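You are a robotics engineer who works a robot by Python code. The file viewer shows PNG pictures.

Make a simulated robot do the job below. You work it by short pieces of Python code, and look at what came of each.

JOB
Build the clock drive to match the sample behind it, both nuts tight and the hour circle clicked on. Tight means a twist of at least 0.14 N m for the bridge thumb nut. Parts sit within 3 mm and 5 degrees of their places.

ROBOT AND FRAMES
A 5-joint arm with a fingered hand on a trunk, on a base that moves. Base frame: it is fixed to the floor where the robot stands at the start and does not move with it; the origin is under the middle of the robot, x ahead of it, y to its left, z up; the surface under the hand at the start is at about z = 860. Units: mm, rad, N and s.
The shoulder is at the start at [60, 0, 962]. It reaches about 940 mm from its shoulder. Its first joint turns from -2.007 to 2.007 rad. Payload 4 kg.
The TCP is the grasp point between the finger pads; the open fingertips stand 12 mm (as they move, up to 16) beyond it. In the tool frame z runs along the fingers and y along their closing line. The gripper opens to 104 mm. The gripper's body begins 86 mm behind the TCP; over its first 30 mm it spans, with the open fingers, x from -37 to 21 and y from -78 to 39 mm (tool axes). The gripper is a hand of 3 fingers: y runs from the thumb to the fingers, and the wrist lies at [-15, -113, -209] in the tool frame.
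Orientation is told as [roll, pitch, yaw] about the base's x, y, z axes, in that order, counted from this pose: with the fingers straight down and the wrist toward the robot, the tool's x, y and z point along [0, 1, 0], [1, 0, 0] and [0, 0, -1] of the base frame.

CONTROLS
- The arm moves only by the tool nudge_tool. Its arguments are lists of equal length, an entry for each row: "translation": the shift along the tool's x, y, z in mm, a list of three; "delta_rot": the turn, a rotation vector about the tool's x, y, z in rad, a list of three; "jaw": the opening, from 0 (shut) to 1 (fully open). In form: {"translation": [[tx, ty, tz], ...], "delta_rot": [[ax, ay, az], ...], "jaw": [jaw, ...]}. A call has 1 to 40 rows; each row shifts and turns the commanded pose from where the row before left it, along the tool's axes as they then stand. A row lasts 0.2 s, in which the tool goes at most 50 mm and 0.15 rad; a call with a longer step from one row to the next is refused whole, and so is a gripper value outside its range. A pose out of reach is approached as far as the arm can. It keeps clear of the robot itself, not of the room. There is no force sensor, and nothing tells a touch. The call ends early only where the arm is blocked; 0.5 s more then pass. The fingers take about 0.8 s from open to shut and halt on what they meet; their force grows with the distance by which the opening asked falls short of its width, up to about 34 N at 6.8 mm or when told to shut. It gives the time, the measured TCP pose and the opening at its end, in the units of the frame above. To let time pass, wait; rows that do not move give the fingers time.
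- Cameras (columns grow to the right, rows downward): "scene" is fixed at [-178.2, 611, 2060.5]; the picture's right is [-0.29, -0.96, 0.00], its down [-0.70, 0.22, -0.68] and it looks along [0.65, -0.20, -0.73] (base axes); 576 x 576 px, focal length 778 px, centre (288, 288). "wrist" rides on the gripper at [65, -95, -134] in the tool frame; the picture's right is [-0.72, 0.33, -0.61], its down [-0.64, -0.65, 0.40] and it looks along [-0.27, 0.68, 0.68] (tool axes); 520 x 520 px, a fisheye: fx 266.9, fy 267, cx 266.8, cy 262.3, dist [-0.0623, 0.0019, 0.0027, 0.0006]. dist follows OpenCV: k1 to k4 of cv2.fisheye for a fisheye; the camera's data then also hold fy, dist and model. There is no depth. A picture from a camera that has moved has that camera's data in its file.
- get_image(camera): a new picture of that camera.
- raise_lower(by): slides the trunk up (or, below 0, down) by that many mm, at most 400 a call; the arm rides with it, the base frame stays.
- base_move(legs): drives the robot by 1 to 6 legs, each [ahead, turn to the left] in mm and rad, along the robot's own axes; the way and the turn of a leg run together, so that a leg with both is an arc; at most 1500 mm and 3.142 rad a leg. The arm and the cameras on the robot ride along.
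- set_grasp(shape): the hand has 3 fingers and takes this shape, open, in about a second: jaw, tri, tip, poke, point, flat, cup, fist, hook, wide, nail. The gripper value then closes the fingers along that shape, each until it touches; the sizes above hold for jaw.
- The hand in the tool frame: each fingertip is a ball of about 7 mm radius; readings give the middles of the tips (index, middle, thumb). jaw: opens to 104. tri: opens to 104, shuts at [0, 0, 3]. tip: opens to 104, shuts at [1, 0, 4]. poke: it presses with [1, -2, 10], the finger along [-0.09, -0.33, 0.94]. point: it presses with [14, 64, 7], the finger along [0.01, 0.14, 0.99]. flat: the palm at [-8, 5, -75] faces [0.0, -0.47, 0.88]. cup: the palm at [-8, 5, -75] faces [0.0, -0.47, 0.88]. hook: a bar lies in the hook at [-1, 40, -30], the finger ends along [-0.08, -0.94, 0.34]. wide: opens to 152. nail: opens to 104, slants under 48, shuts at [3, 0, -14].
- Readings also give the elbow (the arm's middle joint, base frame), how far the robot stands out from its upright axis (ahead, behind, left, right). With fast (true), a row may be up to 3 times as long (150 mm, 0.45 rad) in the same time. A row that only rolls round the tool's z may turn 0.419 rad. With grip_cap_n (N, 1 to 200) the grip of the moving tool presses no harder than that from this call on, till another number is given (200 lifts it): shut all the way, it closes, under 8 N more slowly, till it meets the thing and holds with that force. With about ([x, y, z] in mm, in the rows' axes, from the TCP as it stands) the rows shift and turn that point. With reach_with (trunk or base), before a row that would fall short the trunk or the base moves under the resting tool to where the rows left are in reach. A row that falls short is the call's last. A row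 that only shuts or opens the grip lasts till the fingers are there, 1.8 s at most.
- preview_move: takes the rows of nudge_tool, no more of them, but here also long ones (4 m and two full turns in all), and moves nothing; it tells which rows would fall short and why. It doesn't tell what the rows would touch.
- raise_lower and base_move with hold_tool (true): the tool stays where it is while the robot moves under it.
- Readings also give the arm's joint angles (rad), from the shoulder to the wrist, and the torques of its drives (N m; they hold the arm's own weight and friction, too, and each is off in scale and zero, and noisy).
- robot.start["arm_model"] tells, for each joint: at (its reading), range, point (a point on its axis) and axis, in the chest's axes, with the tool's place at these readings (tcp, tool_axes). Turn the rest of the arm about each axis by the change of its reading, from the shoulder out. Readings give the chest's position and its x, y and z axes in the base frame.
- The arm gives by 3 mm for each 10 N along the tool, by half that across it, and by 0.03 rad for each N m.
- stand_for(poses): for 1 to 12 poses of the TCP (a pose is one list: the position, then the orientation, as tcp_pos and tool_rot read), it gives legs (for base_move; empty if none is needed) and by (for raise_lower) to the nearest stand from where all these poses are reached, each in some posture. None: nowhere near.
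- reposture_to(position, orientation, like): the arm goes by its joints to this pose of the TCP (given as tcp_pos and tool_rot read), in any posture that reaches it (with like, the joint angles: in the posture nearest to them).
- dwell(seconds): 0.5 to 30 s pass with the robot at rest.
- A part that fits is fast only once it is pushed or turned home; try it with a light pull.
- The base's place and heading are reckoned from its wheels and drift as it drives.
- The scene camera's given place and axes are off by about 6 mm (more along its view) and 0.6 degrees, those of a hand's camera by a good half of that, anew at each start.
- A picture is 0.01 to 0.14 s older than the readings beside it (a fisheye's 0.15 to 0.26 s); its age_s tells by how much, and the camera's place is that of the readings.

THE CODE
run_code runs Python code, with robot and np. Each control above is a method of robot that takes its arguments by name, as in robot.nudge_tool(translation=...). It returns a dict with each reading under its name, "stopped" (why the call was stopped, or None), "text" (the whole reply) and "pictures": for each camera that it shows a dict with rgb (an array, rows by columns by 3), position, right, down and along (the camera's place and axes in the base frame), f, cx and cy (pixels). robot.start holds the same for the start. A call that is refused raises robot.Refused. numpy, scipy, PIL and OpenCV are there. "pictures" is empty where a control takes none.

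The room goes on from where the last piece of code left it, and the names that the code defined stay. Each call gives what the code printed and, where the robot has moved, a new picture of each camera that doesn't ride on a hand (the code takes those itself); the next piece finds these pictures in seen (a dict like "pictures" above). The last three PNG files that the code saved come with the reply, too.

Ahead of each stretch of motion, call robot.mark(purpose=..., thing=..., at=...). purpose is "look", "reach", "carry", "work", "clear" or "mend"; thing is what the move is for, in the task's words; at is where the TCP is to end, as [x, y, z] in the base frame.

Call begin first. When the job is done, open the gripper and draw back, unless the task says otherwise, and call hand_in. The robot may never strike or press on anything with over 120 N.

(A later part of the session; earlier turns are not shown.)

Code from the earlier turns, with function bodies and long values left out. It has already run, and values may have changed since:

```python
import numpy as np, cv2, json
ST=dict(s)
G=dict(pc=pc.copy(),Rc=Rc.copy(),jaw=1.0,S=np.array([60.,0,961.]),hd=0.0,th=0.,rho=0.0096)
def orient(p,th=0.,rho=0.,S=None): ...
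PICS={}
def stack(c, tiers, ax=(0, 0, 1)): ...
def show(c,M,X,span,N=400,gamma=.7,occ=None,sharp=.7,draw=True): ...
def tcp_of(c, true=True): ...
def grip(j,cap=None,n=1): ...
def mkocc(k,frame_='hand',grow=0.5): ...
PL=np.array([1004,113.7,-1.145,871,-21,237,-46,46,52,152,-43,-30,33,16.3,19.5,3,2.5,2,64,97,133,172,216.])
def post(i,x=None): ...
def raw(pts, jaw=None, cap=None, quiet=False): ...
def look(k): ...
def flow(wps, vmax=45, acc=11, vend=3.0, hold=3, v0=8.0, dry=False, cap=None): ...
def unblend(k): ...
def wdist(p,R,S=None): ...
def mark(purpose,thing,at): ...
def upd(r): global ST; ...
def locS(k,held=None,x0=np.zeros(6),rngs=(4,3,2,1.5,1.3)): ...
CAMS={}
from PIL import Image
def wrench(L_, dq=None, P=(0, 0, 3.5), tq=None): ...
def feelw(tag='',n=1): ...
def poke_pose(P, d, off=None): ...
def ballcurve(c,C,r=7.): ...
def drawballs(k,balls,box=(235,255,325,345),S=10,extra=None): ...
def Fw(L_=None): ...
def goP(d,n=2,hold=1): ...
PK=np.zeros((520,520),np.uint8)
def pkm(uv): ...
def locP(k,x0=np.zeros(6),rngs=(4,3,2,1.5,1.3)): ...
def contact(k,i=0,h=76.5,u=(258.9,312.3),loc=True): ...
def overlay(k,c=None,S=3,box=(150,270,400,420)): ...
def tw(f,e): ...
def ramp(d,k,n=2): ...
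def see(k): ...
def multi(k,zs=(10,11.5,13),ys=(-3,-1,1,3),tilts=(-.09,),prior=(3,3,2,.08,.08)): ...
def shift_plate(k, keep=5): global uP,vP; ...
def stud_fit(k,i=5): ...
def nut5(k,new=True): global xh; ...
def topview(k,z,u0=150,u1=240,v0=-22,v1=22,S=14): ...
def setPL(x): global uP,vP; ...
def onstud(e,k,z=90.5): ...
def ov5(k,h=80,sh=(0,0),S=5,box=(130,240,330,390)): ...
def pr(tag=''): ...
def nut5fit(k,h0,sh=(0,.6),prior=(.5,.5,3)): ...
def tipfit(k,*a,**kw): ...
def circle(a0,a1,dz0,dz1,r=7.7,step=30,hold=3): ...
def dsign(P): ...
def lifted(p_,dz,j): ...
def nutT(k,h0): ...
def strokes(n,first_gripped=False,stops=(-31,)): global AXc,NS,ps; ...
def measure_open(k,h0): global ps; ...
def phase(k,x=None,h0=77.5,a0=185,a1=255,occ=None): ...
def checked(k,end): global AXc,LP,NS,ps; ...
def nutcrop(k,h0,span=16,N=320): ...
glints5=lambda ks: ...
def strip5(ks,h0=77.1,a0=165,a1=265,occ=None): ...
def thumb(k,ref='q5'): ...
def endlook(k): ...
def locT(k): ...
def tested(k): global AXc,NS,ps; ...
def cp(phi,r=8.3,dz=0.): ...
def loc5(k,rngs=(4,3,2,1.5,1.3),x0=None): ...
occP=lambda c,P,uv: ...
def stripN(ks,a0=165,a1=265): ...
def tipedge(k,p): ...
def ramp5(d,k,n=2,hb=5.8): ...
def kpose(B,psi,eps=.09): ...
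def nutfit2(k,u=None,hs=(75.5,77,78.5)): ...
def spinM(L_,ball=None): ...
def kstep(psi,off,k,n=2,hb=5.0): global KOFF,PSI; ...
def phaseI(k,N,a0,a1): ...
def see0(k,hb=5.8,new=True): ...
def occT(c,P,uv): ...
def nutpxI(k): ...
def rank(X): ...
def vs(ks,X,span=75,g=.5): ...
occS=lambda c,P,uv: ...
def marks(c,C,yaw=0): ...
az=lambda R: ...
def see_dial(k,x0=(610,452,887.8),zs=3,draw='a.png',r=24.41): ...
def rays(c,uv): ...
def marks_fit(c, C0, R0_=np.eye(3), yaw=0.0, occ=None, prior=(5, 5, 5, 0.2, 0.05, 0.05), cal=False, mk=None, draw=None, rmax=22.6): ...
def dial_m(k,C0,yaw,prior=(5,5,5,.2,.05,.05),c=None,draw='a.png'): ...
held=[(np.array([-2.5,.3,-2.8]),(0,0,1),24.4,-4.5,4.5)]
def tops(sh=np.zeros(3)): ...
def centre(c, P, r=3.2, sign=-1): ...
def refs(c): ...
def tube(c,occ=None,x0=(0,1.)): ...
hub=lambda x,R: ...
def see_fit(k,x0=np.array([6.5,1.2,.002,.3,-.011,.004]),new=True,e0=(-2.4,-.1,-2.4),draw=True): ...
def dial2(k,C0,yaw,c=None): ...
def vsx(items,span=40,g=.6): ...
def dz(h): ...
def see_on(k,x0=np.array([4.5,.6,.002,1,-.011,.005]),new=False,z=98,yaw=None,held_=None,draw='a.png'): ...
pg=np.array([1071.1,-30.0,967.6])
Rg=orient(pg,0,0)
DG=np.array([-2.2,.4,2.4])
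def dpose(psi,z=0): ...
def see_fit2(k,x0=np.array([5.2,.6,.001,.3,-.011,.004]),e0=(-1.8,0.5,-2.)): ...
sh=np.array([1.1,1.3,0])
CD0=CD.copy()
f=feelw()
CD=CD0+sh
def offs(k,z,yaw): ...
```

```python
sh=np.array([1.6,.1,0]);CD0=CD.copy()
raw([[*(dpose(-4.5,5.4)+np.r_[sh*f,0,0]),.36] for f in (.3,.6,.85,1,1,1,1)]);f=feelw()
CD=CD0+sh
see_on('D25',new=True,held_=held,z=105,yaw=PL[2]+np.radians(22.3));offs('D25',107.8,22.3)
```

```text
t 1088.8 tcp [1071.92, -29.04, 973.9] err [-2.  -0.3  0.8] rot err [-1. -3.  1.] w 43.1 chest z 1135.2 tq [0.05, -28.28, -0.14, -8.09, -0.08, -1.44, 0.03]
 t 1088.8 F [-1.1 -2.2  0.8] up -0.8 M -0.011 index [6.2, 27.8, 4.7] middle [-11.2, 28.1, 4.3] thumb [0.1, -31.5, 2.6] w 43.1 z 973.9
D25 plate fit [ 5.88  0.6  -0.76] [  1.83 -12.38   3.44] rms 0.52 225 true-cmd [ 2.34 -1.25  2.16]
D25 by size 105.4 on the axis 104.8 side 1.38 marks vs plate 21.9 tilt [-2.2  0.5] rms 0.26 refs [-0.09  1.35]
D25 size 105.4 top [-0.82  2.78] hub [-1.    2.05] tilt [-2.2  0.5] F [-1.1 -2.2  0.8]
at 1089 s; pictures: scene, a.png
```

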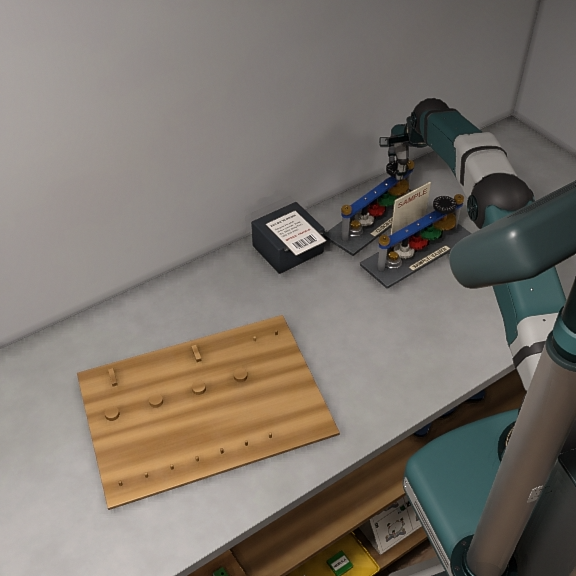

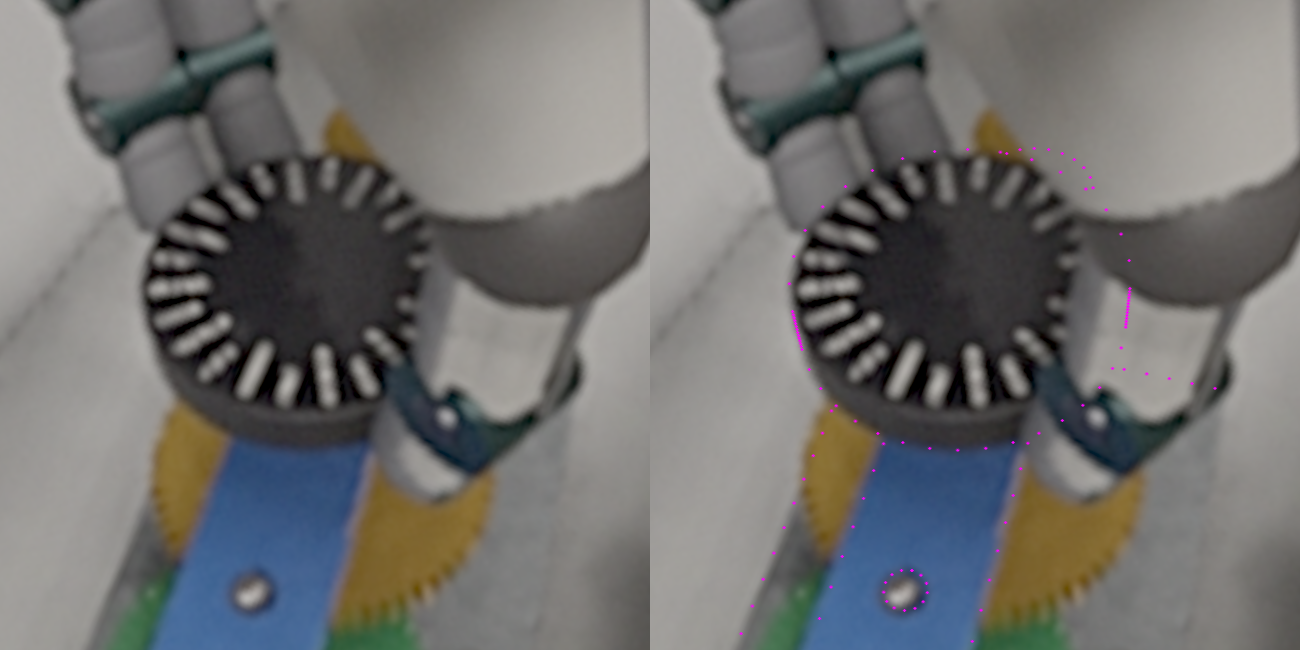

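```python
CD0=CD.copy();sh=np.array([-1.7,-1.2,0]);rows=[]
for f,z,ps in ((.55,4,-4.5),(.9,1.8,-4.5),(1,-.5,-4),(1,-2,-1.5),(1,-2.8,1.8),(1,-3,4.2),(1,-3,4.2),(1,-3,4.2),(1,-3,4.2)):
    CD=CD0+sh*f;rows.append([*dpose(ps,z),.36])
raw(rows);feelw()
see_on('D26',new=True,held_=held,z=98)
```

```text
t 1090.7 tcp [1070.03, -30.26, 967.7] err [-1.9 -0.6  3.2] rot err [ 3. -9. -4.] w 43.2 chest z 1135.2 tq [0.92, -23.75, -0.34, -5.48, -0.08, -0.62, -0.09]
 t 1090.7 F [ 0.1 -1.4 -4.6] up 4.5 M -0.037 index [6.2, 27.8, 4.7] middle [-11.2, 28.1, 4.3] thumb [-0.8, -30.6, 2.6] w 43.2 z 967.7
D26 plate fit [ 5.17  0.87 -0.37] [ -0.45 -11.55   3.74] rms 0.50 216 true-cmd [ 3.17 -0.45  4.52]
D26 by size 99.6 on the axis 98.7 side 0.25 marks vs plate 0.1 tilt [-0.3  0.7] rms 0.29 refs [0.23 1.32]
at 1091 s; pictures: scene, a.png
```

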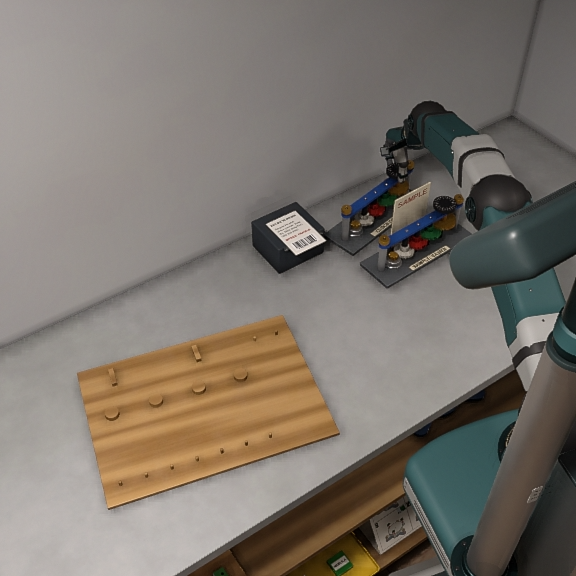

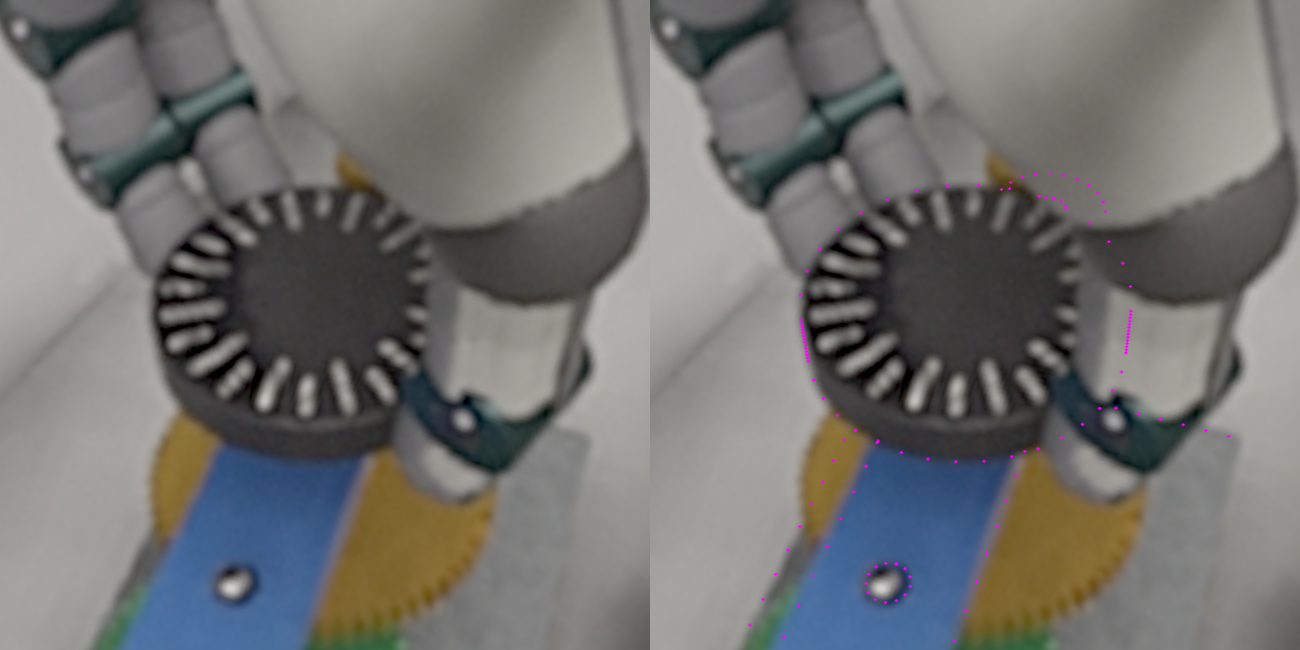

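```python
Rq=G['Rc'].copy();thq,rhq=G['th'],G['rho']
c=CAMS['D26'];tp,tR=tcp_of(c);A=post(4)+np.r_[refs(c)[1:].mean(0)+[-.35,.45],98.4]
bias=np.array([3.4,-.2,2.0])
PT0=A-bias-Rq@np.array([4.3,.7,10.4]);print(PT0,G['pc'],(Rq@[6.3,.7,3.5])[2],(Rq@[-9.8,1.4,1.6])[2])
mark('clear','hour circle',PT0+[0,0,7])
p0=G['pc'].copy()
raw([[*(p0+[0,0,z]),thq,rhq,.62] for z in (1.5,3,3)],quiet=True);print(ST['gripper_width']);assert ST['gripper_width']>56
mark('work','hour circle (press home)',PT0-[0,0,30])
top=PT0+[0,0,7.5];up=np.r_[p0[:2],top[2]]
ff=lambda z:PT0+[.075*max(-z,0),-.045*max(-z,0),z]
rows=[[*(p0+[0,0,z]),thq,rhq,.62] for z in (8,16)]+[[*up,thq,rhq,.62]]+[[*(up+(top-up)*f),thq,rhq,j_] for f,j_ in ((.35,.4),(.7,.18),(1,0),(1,0))]+[[*ff(z),thq,rhq,0] for z in (3.5,-1,-7,-14,-20,-24,-24,-24,-24)]
raw(rows,cap=200);feelw();see_on('D27',new=True,yaw=PL[2])
def loadx():
    ms=[wrench(ST,P=(x_,1,10))[1] for x_ in (-9,-3,3)];k=list(PICS)[-1];c=CAMS[k];tp,tR=tcp_of(c);A=post(4)+np.r_[refs(c)[1:].mean(0)+[-.35,.45],98.]
    print('load at x=%.1f'%np.polyval(np.polyfit(ms,[-9,-3,3],1),0),k,'dial top in tool',(tR.T@(A-tp)).round(1))
loadx()
```

```text
[1070.76  -35.39  980.82] [1071.94  -29.69  964.48] -3.822568753937521 -1.0887135884407102
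64.2
t 1095.5 tcp [1064.87, -34.41, 976.0] err [-7.7  2.1 19.2] rot err [0. 3. 1.] w 3.4 chest z 1134.6 tq [2.19, -9.08, -0.16, -1.65, -0.11, -3.4, -0.03]
 t 1095.5 F [  1.8 -26.9 -28.5] up 28.6 M 0.007 index [4.5, -9.1, -2.8] middle [-9.9, -4.2, -1.5] thumb [-2.5, -15.2, 1.1] w 3.4 z 976.0
D27 plate fit [ 4.5   1.4  -0.01] [ -2.4  -10.37  -1.2 ] rms 0.52 242 true-cmd [-3.51  0.09 20.68]
D27 by size 105.9 on the axis 99.0 side 0.13 marks vs plate 1.7 tilt [-0.2  0.3] rms 0.67 refs [0.19 1.25]
load at x=3.6 D27 dial top in tool [5.2 5.7 5.3]
at 1096 s; pictures: scene, a.png
```

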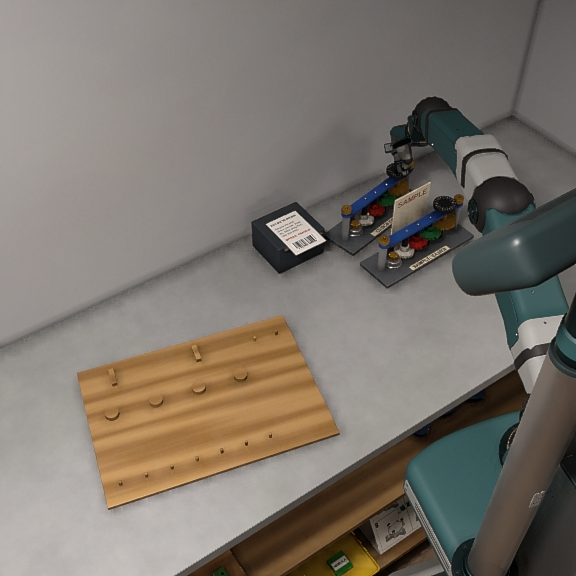

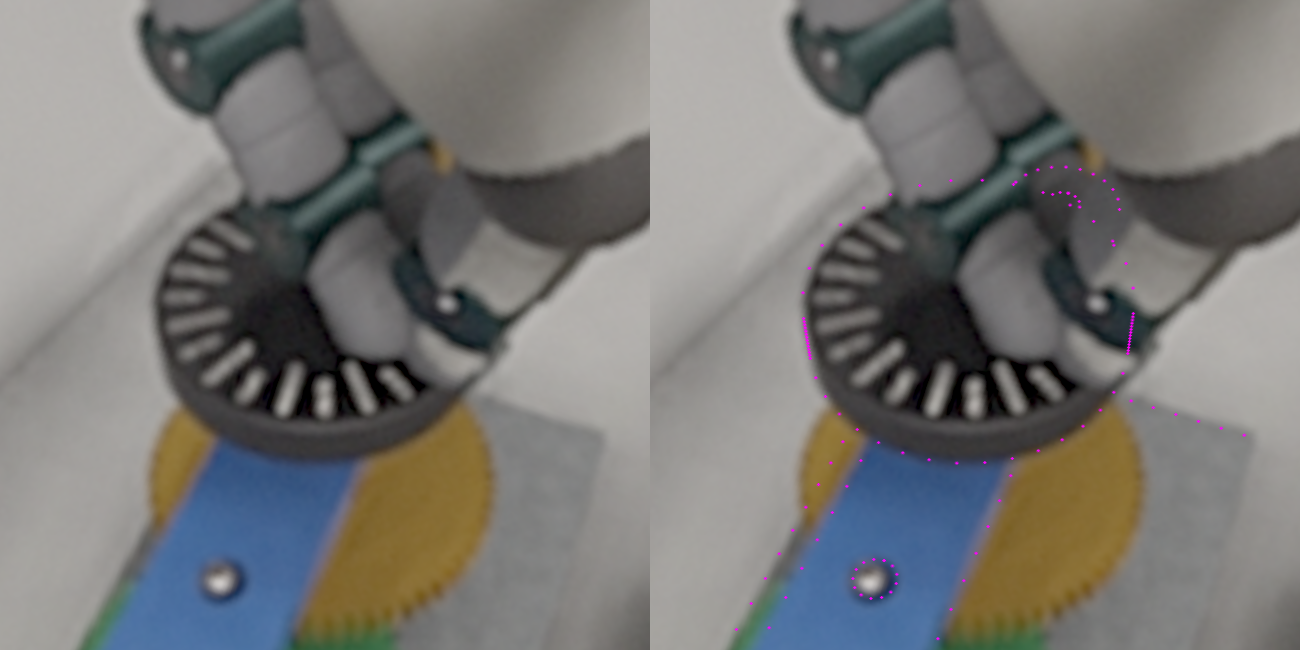

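```python
mark('mend','hour circle (unload the curled fingers)',PT0+[-5,0,24])
p0=G['pc'].copy()
raw([[*(p0+[dx,0,dz_]),thq,rhq,0] for dx,dz_ in ((-3.5,2),(-6.5,6),(-8.5,12),(-9.5,19),(-9.5,27),(-9,37),(-8,46),(-8,48),(-8,48),(-8,48),(-8,48))]);feelw()
see_on('D28',new=True)
```

```text
t 1098.6 tcp [1062.68, -35.53, 1006.5] err [-1.9  0.9  1.7] rot err [-0. -2.  2.] w 0.0 chest z 1136.1 tq [0.87, -26.52, -0.31, -7.27, -0.1, -0.87, -0.04]
 t 1098.6 F [ 0.2 -0.2 -0.1] up 0.1 M -0.004 index [8.9, -3.6, 1.4] middle [-11.0, 1.7, 3.5] thumb [-0.4, 1.0, 0.3] w 0.0 z 1006.5
D28 plate fit [ 4.07  1.29 -0.13] [ -0.74 -11.35   3.97] rms 0.50 265 true-cmd [3.71 0.02 2.7 ]
D28 by size 101.1 on the axis 98.2 side 0.02 marks vs plate 15.5 tilt [0.2 0.7] rms 0.25 refs [-0.05  1.35]
at 1099 s; pictures: scene, a.png
```

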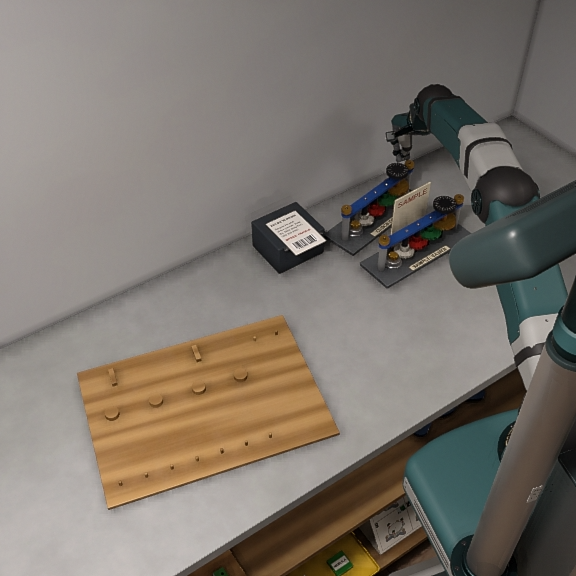

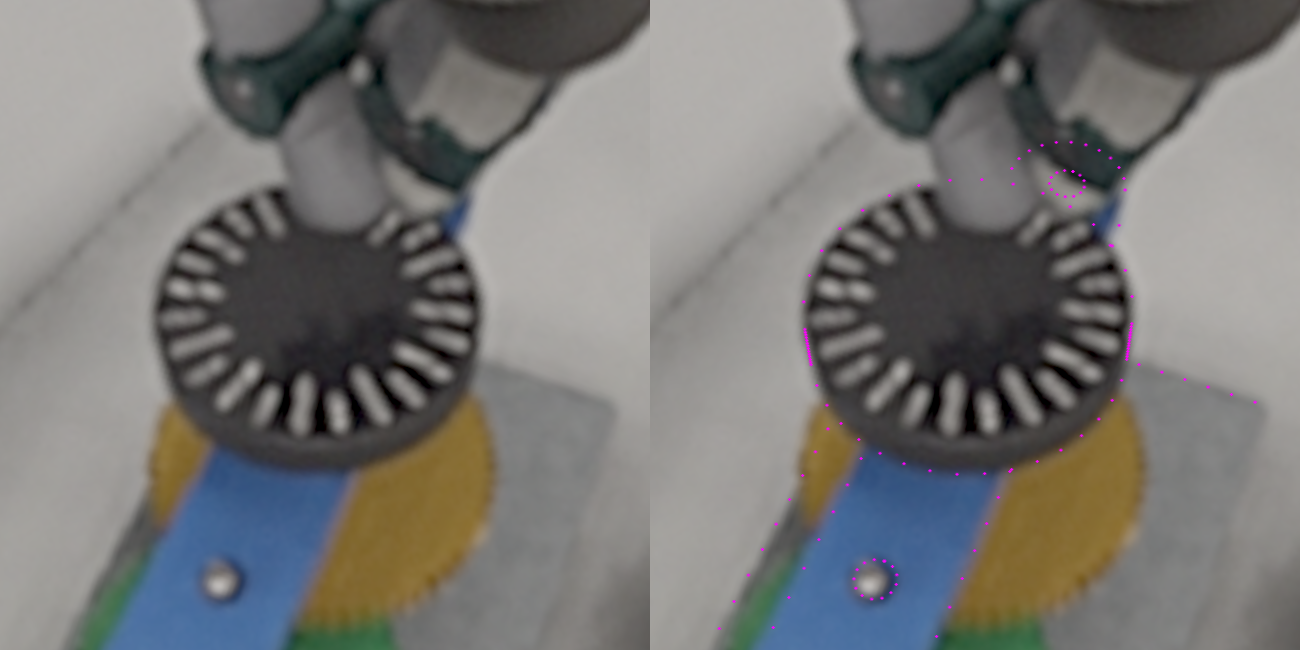

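```python
AZ0=-0.132
c=CAMS['D28'];A=post(4)+np.r_[refs(c)[1:].mean(0)+[-.35,.45],98.4]
B0=A+[0,0,3.0]-[3.6,-1.0,0]+[-.5,.4,0]
r=kpose(B0+[0,0,3],19);Rr=orient(r[:3],r[3],r[4]);print(r,'camera to sign',dsign(r[:3]+Rr@[65,-95,-134]),'wdist',wdist(r[:3],Rr))
mark('reach','hour circle (press home)',kpose(B0,19)[:3])
upd(robot.set_grasp(shape='poke'));G['jaw']=1.
flow([[*kpose(B0+[-1,0,11],17),1],[*r,1]],vmax=30,hold=0)
PSI=19;KOFF=np.array([0,0,3.])
def dstep(off,k,n=2,psi=None):
    global KOFF,PSI
    off=np.array(off,float);psi=PSI if psi is None else psi;rows=[kpose(B0+KOFF+(off-KOFF)*(i+1)/n,PSI+(psi-PSI)*(i+1)/n) for i in range(n)]
    raw([list(r) for r in rows+[rows[-1]]*3],quiet=True);KOFF=off;PSI=psi;f,m=spinM(ST);print('off',off,'t',ST['time_s'],'F',f.round(1),'tip',ST['fingertips'][0],'z',ST['tcp_pos'][2])
    look(k);unblend(k);c,M,occ=locS(k,x0=np.array([6.,.3,0,0,-.013,.012]));rf=refs(c);A=post(4)+np.r_[rf[1:].mean(0)+[-.35,.45],0]
    x,sd,r2,mk,R_=marks_fit(c,A+[0,0,99],yaw=PL[2]+np.radians(YD),occ=lambda c,P,uv:cv2.dilate(PK,np.ones((5,5),np.uint8))[np.clip(uv[:,1].round().astype(int),0,519),np.clip(uv[:,0].round().astype(int),0,519)]>0,prior=(1,1,3,.2,.02,.02))
    o=c['position'];dd=x[:3]-o;t=((A[:2]-o[:2])@dd[:2])/(dd[:2]@dd[:2]);Q=o+t*dd;tp,tR=tcp_of(c);b=np.array(ST['fingertips'][0]);Bw_=tp+tR@[1.7,b[1],3.2]
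    print('  ',k,'by size %.1f'%(x[2]-PL[3]),'on the axis %.1f'%(Q[2]-PL[3]),'side %.2f'%np.linalg.norm(Q[:2]-A[:2]),'marks %.1f'%(np.degrees(x[3]-PL[2])%30),'tilt',np.degrees(x[4:]).round(1),'rms %.2f'%r2,'ball-centre',(Bw_-A).round(1))
    Md=stack(Q,[(24.4,-9.07,0,'Tbs')],ax=R_[:,2]);T=post(4)+[0,0,92]
    Image.fromarray(np.hstack([show(c,Md,T,100,600,gamma=.55,draw=False),show(c,Md+[m for m in M if isinstance(m,np.ndarray)],T,100,600,gamma=.55)])).save('a.png')
YD=15.5
dstep((0,0,-3),'D29')
```

```text
[1069.93  -31.3   981.66    0.13   -0.39] camera to sign [74.64] wdist 645.4195129252305
t 1102.2 tcp [1066.74, -31.49, 983.9] err [-3.2 -0.2  2.2] rot err [ 2. -6. -2.] w 0.0 chest z 1136.1 tq [0.55, -26.42, -0.35, -6.75, -0.1, -0.98, -0.02]
off [ 0.  0. -3.] t 1103.7 F [ 1.3 -0.3  5.5] tip [2.6, 0.4, 3.3] z 982.0
D29 plate fit [ 7.03 -1.71  0.25] [ -0.25 -10.76  12.57] rms 0.43 277 true-cmd [ 4.08 -1.19  4.95]
   D29 by size 98.1 on the axis 97.5 side 0.41 marks 15.7 tilt [-0.7  1.2] rms 0.32 ball-centre [ -0.6   0.  103.3]
at 1104 s; pictures: scene, a.png
```

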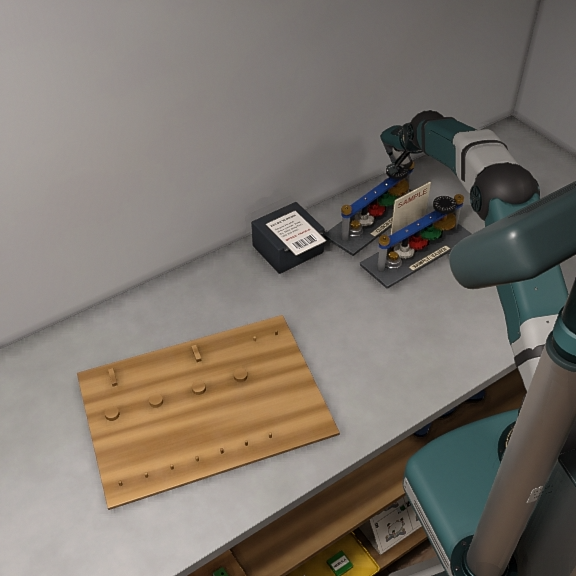

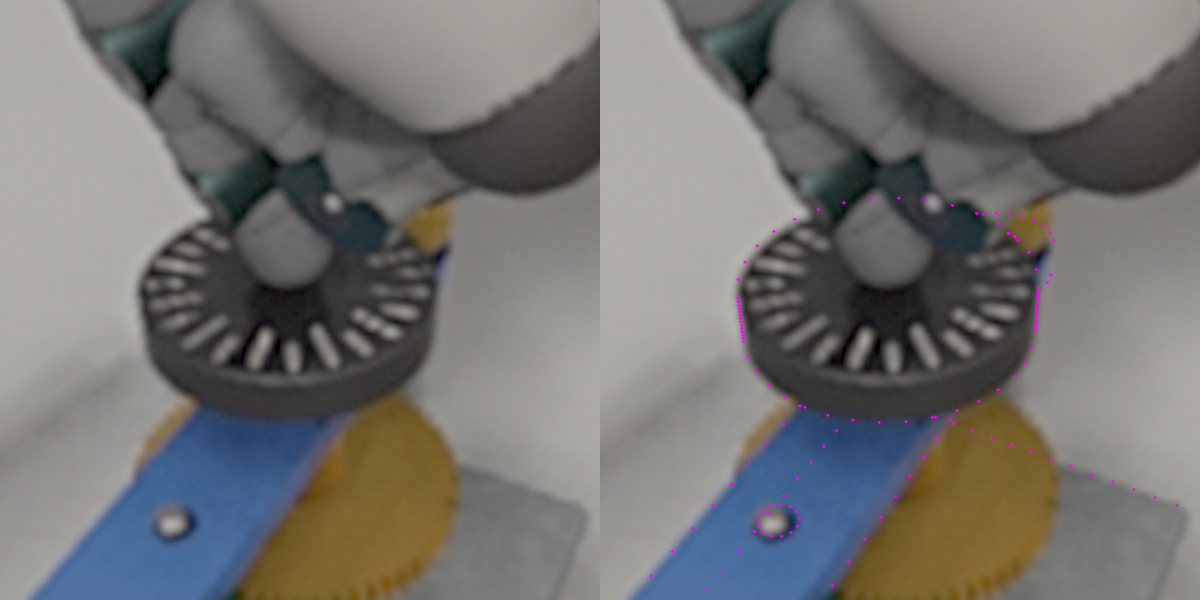

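```python
mark('work','hour circle (press home)',kpose(B0+[-1.5,-2.5,-36],19)[:3])
dstep((-.8,-.8,-16),'D30')
```

```text
off [ -0.8  -0.8 -16. ] t 1105.2 F [ 5.1 -0.8 24.7] tip [2.6, 0.4, 3.3] z 981.6
D30 plate fit [ 6.62  0.87 -0.01] [  2.47 -11.46  14.61] rms 0.46 283 true-cmd [ 5.21 -0.03 17.47]
   D30 by size 97.9 on the axis 97.0 side 0.16 marks 14.9 tilt [-1.1  1.2] rms 0.33 ball-centre [ -0.1   0.5 102.8]
at 1105 s; pictures: scene, a.png
```

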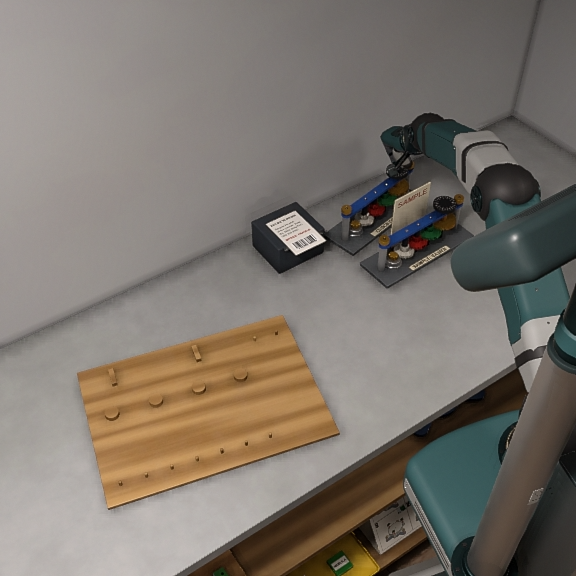

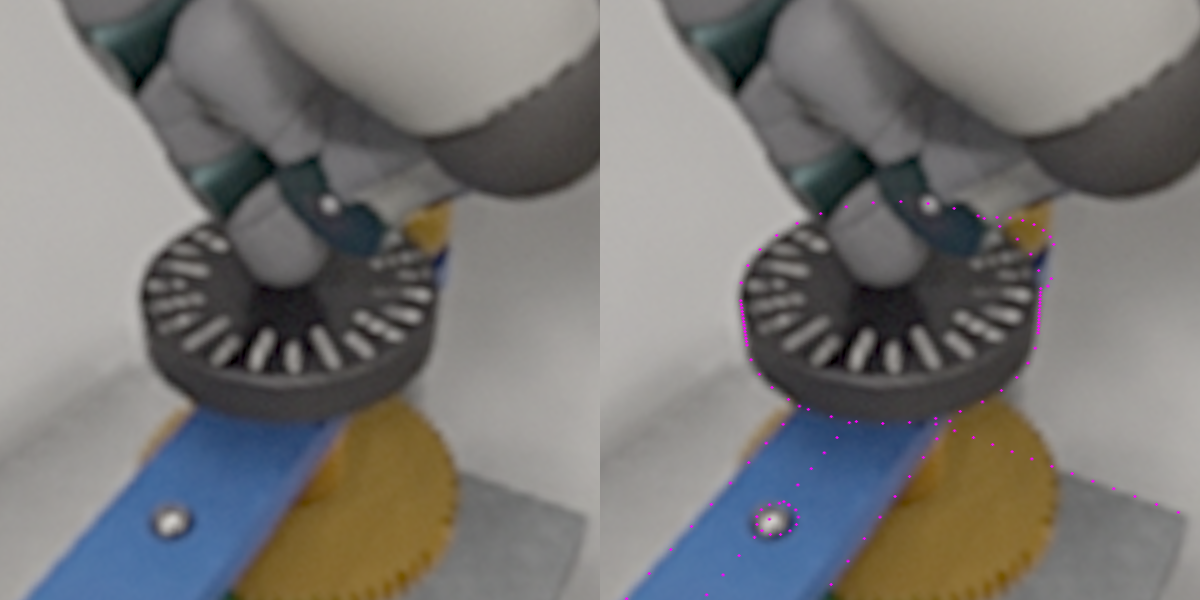

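```python
dstep((0,-1.3,-27),'D31')
```

```text
off [  0.   -1.3 -27. ] t 1106.7 F [ 9.5 -1.  38.7] tip [3.3, -2.7, 1.4] z 979.7
D31 plate fit [ 6.34  0.04 -0.02] [  0.88 -12.73  15.42] rms 0.47 260 true-cmd [ 7.81  0.34 27.67]
   D31 by size 97.7 on the axis 96.8 side 0.03 marks 15.3 tilt [-1.   0.9] rms 0.34 ball-centre [  0.3  -0.4 101.7]
at 1107 s; pictures: scene, a.png
```

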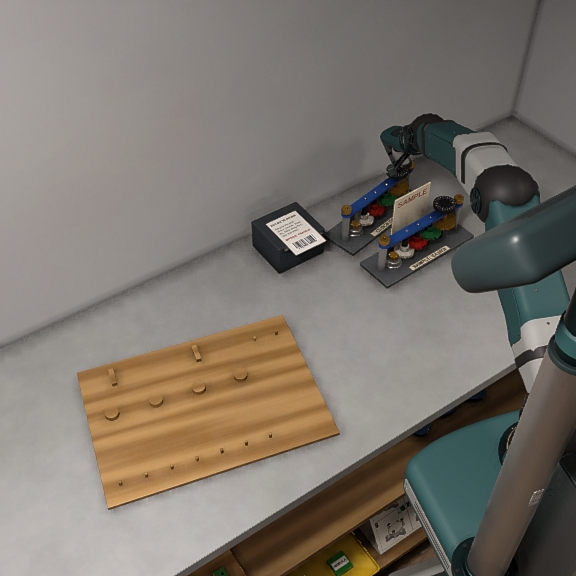

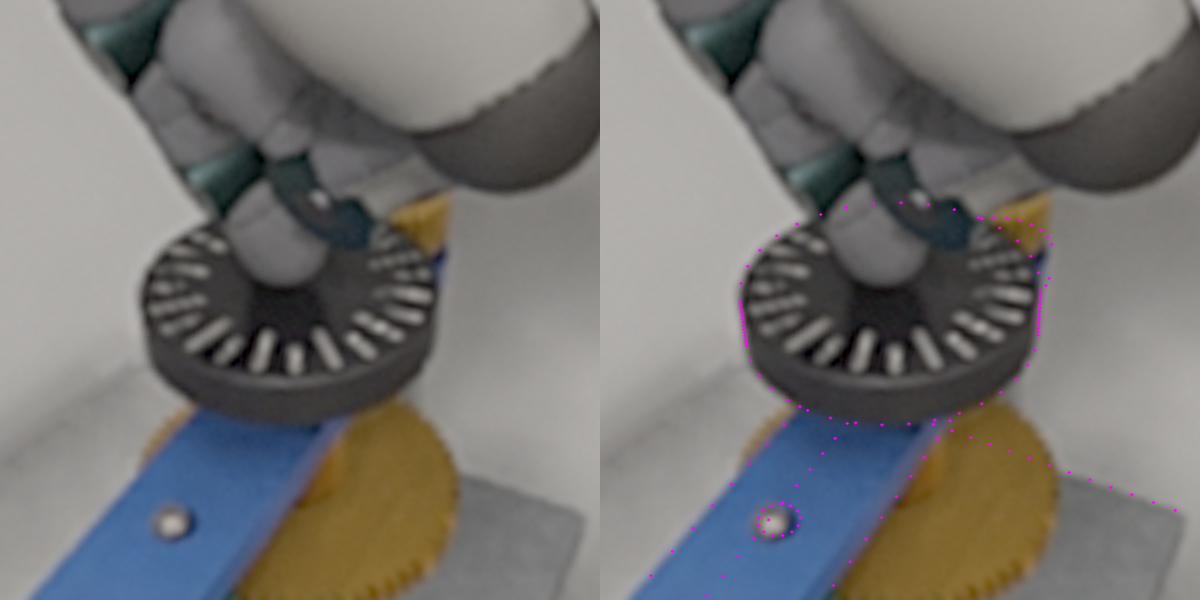

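```python
dstep((-.3,-1.8,-34),'D32')
```

```text
off [ -0.3  -1.8 -34. ] t 1108.2 F [14.3 -2.6 46.1] tip [2.4, -4.7, 0.9] z 979.6
D32 plate fit [ 6.98 -0.8   0.37] [  2.06 -11.62  15.72] rms 0.47 261 true-cmd [ 9.76  1.06 34.1 ]
   D32 by size 96.9 on the axis 96.6 side 0.58 marks 16.6 tilt [-0.8  0.6] rms 0.32 ball-centre [  0.1  -0.8 100.8]
at 1108 s; pictures: scene, a.png
```

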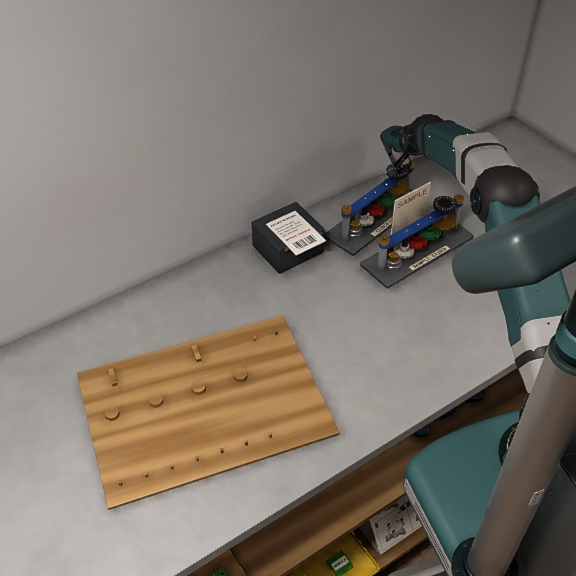

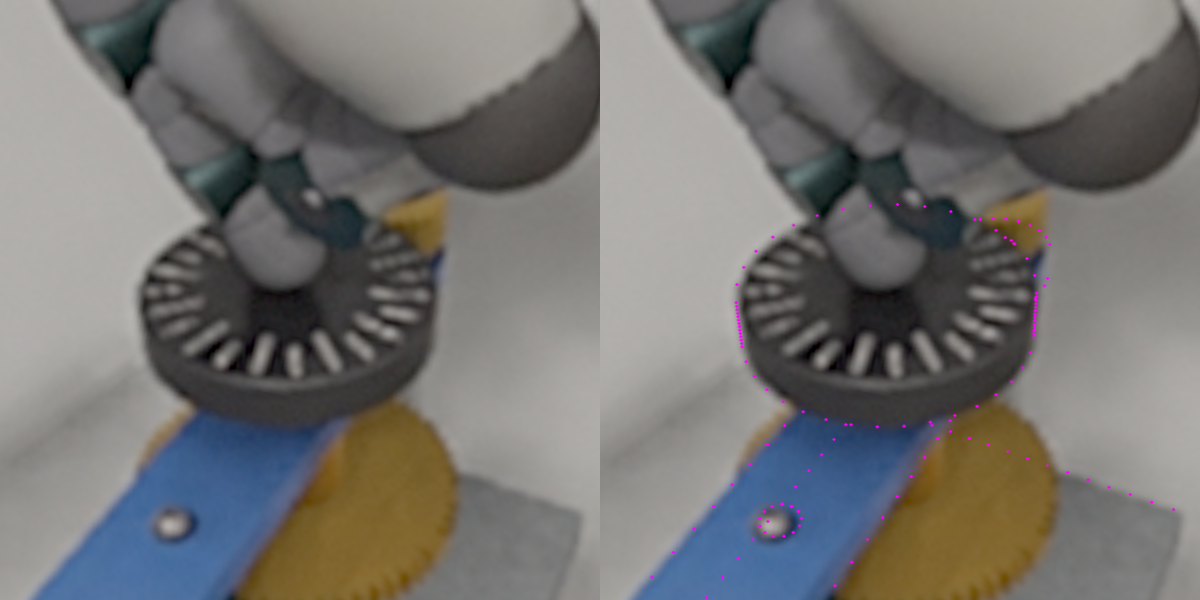

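```python
raw([list(kpose(B0+np.array(o),19)) for o in [(-.6,-1.4,-28),(-.6,-.8,-19)]],quiet=True);KOFF=np.array([-.6,-.8,-19.]);YD=1.
dstep((-.5,.8,-11),'D33',n=3,psi=3)
```

```text
off [ -0.5   0.8 -11. ] t 1110.6 F [ 3.8 -2.4 10. ] tip [5.1, -13.4, -3.2] z 976.1
D33 plate fit [ 3.74 -0.07  1.69] [  0.01 -10.41   8.17] rms 0.44 228 true-cmd [2.98 0.89 9.88]
   D33 by size 81.1 on the axis 97.1 side 0.13 marks 1.0 tilt [-0.1  0.7] rms 0.54 ball-centre [-16.    4.7  99. ]
at 1111 s; pictures: scene, a.png
```

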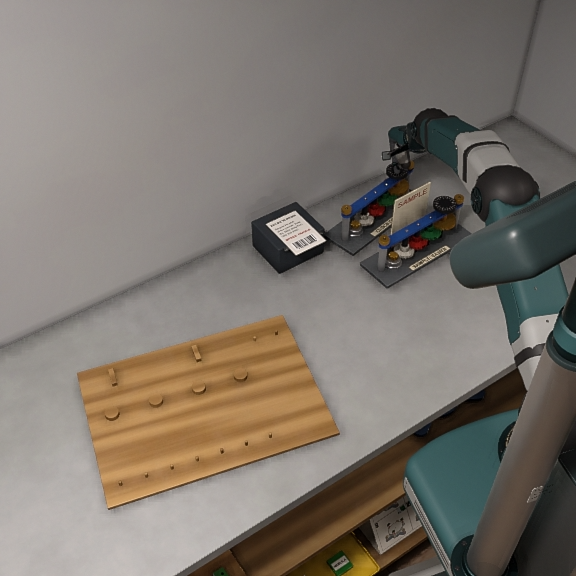

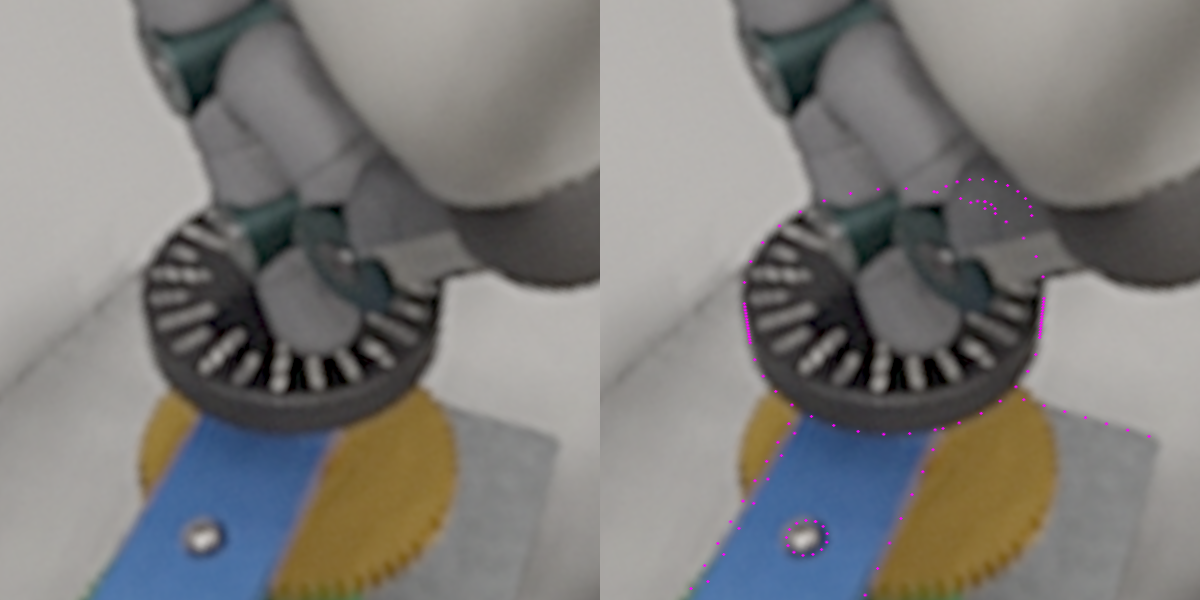

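```python
CD=pg+Rg@DG
mark('clear','hour circle',kpose(B0+[-2,0,26],1)[:3])
raw([list(kpose(B0+np.array(o),ps)) for o,ps in [((-2,1,-6),3),((-3,1,0),3),((-3,1,8),3),((-2,0,18),2),((-1,0,24),1)]]+[list(kpose(B0+[-1,0,24],1))]*2,quiet=True);print(spinM(ST),ST['fingertips'])
mark('reach','hour circle (light pull)',dpose(0)[:3])
upd(robot.set_grasp(shape='jaw'));G['jaw']=1.
raw([[*dpose(0,z),j_] for z,j_ in ((32,.88),(26,.76),(20,.66),(17,.64),(17,.64),(17,.64),(17,.64))]);feelw()
see_on('D34',new=True)
c=CAMS['D34'];tp,tR=tcp_of(c);A=post(4)+np.r_[refs(c)[1:].mean(0)+[-.35,.45],93.];print('dial mid in tool',(tR.T@(A-tp)).round(1))
```

```text
(array([-0.73,  0.06,  0.52]), np.float64(-0.05493700435243082)) [[2.3, 1.2, 2.9], [-8.6, -4.0, -47.3], [5.2, -3.8, -41.2]]
t 1114.9 tcp [1071.12, -29.55, 985.8] err [0.  0.5 1.2] rot err [-1. -7.  3.] w 68.9 chest z 1135.7 tq [0.58, -26.89, -0.22, -7.0, -0.1, -0.88, -0.07]
 t 1114.9 F [-0.2 -0.3 -0.4] up 0.4 M -0.053 index [5.3, 40.2, 4.2] middle [-10.8, 39.6, 3.8] thumb [-0.4, -40.6, 4.3] w 68.9 z 985.8
D34 plate fit [ 5.    0.73 -1.08] [  1.38 -11.69   4.26] rms 0.47 241 true-cmd [3.76 0.38 2.8 ]
D34 by size 100.4 on the axis 98.4 side 0.21 marks vs plate 16.1 tilt [-0.1  0.9] rms 0.41 refs [0.18 1.29]
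dial mid in tool [-2.   0.4 20.6]
at 1115 s; pictures: scene, a.png
```

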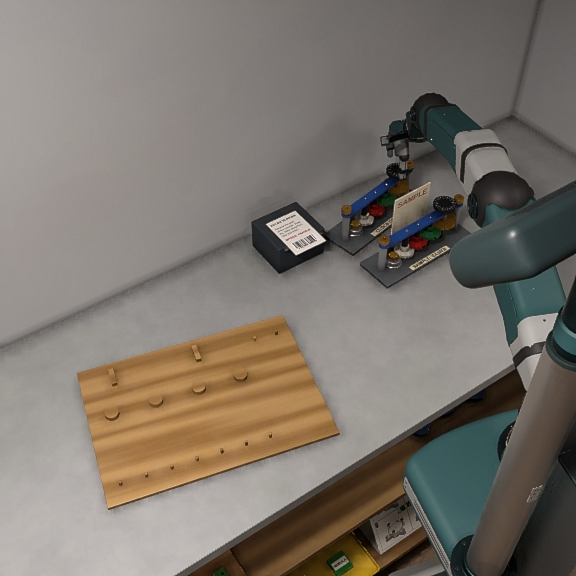

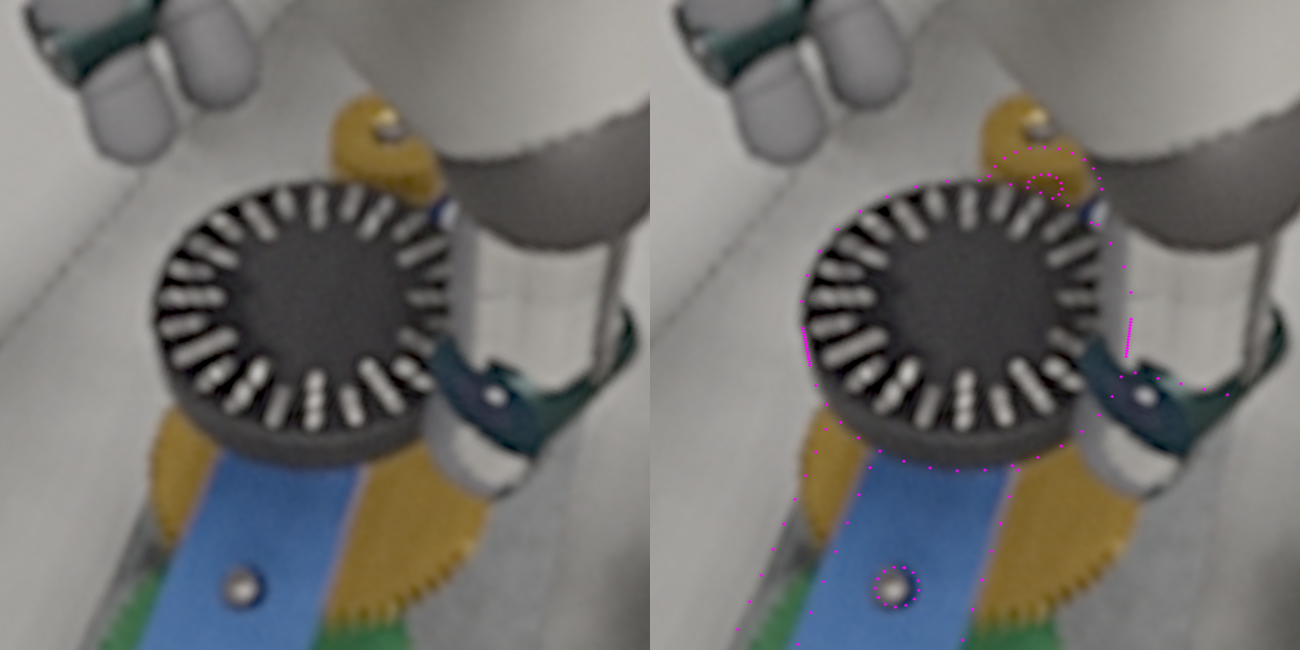

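```python
raw([[*dpose(0,z),j_] for z,j_ in ((12,.64),(6,.62),(1.5,.6),(-.3,.58),(-.3,.58))],quiet=True)
grip(.36,cap=8);raw([G['pc']]*2,quiet=True);feelw('gripped')
mark('work','hour circle (light pull)',dpose(0,5)[:3])
raw([[*dpose(0,z),.36] for z in (1.2,2.8,2.8,2.8)],quiet=True);f=feelw('2.8')
if f[4]>-2.2:
    raw([[*dpose(0,z),.36] for z in (4.8,4.8,4.8,4.8)],quiet=True);f=feelw('4.8')
see_on('D35',new=True,held_=held)
```

```text
grip t 1118.3 w 41.8 [[6.1, 29.1, 4.0], [-11.7, 29.1, 4.0], [0.2, -30.0, 3.3]]
gripped t 1118.7 F [ 1.2  2.6 -0.1] up 0.1 M -0.001 index [6.1, 29.1, 4.0] middle [-11.7, 29.1, 4.0] thumb [0.2, -30.0, 3.3] w 41.8 z 969.9
2.8 t 1119.7 F [1.3 1.7 3.5] up -3.5 M -0.059 index [6.1, 29.1, 4.0] middle [-11.7, 29.1, 4.0] thumb [0.2, -30.0, 3.3] w 42.4 z 970.3
D35 plate fit [5.67 0.19 0.86] [ -0.49 -10.55   4.08] rms 0.51 219 true-cmd [3.1  0.35 0.83]
D35 by size 100.6 on the axis 99.3 side 0.17 marks vs plate 15.4 tilt [-0.3 -0.1] rms 0.32 refs [-0.02  1.12]
at 1120 s; pictures: scene, a.png
```

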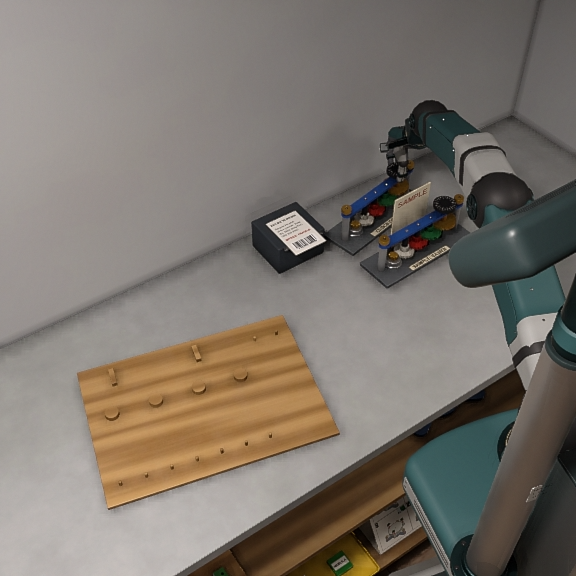

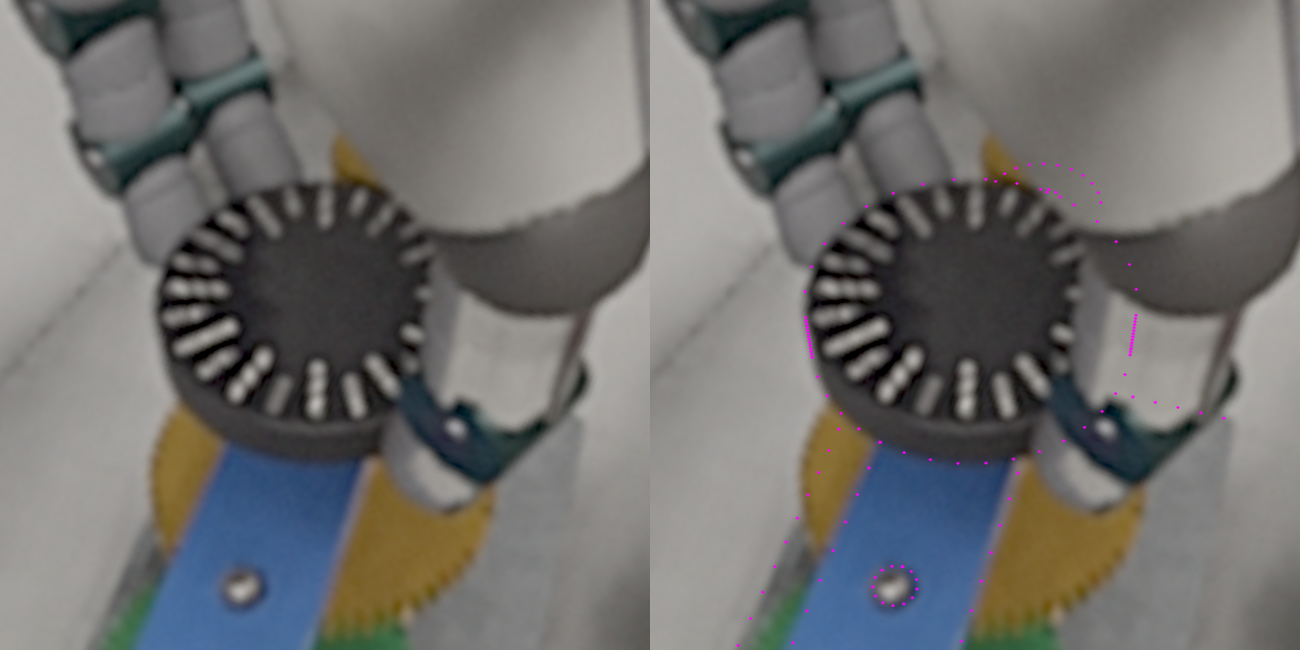

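```python
CD0=CD.copy();sh=Rg@np.array([.8,.7,0]);rows=[]
for f,z in ((.6,3.4),(1,4.1),(1,4.1),(1,4.1),(1,4.1)):
    CD=CD0+sh*f;rows.append([*dpose(0,z),.36])
raw(rows,quiet=True);f=feelw('4.1')
see_on('D36',new=True,held_=held,yaw=PL[2]+np.radians(15.5))
```

```text
4.1 t 1121.1 F [-0.3 -0.6 -0.1] up 0.1 M 0.022 index [5.8, 27.2, 4.4] middle [-11.8, 27.4, 4.1] thumb [0.2, -30.0, 3.3] w 42.3 z 974.2
D36 plate fit [ 4.78 -0.54  1.28] [  0.75 -10.65   2.23] rms 0.51 217 true-cmd [ 3.2  -0.26  4.34]
D36 by size 100.1 on the axis 100.1 side 1.24 marks vs plate 9.7 tilt [-27.   -8.9] rms 0.91 refs [0.09 1.41]
at 1121 s; pictures: scene, a.png
```

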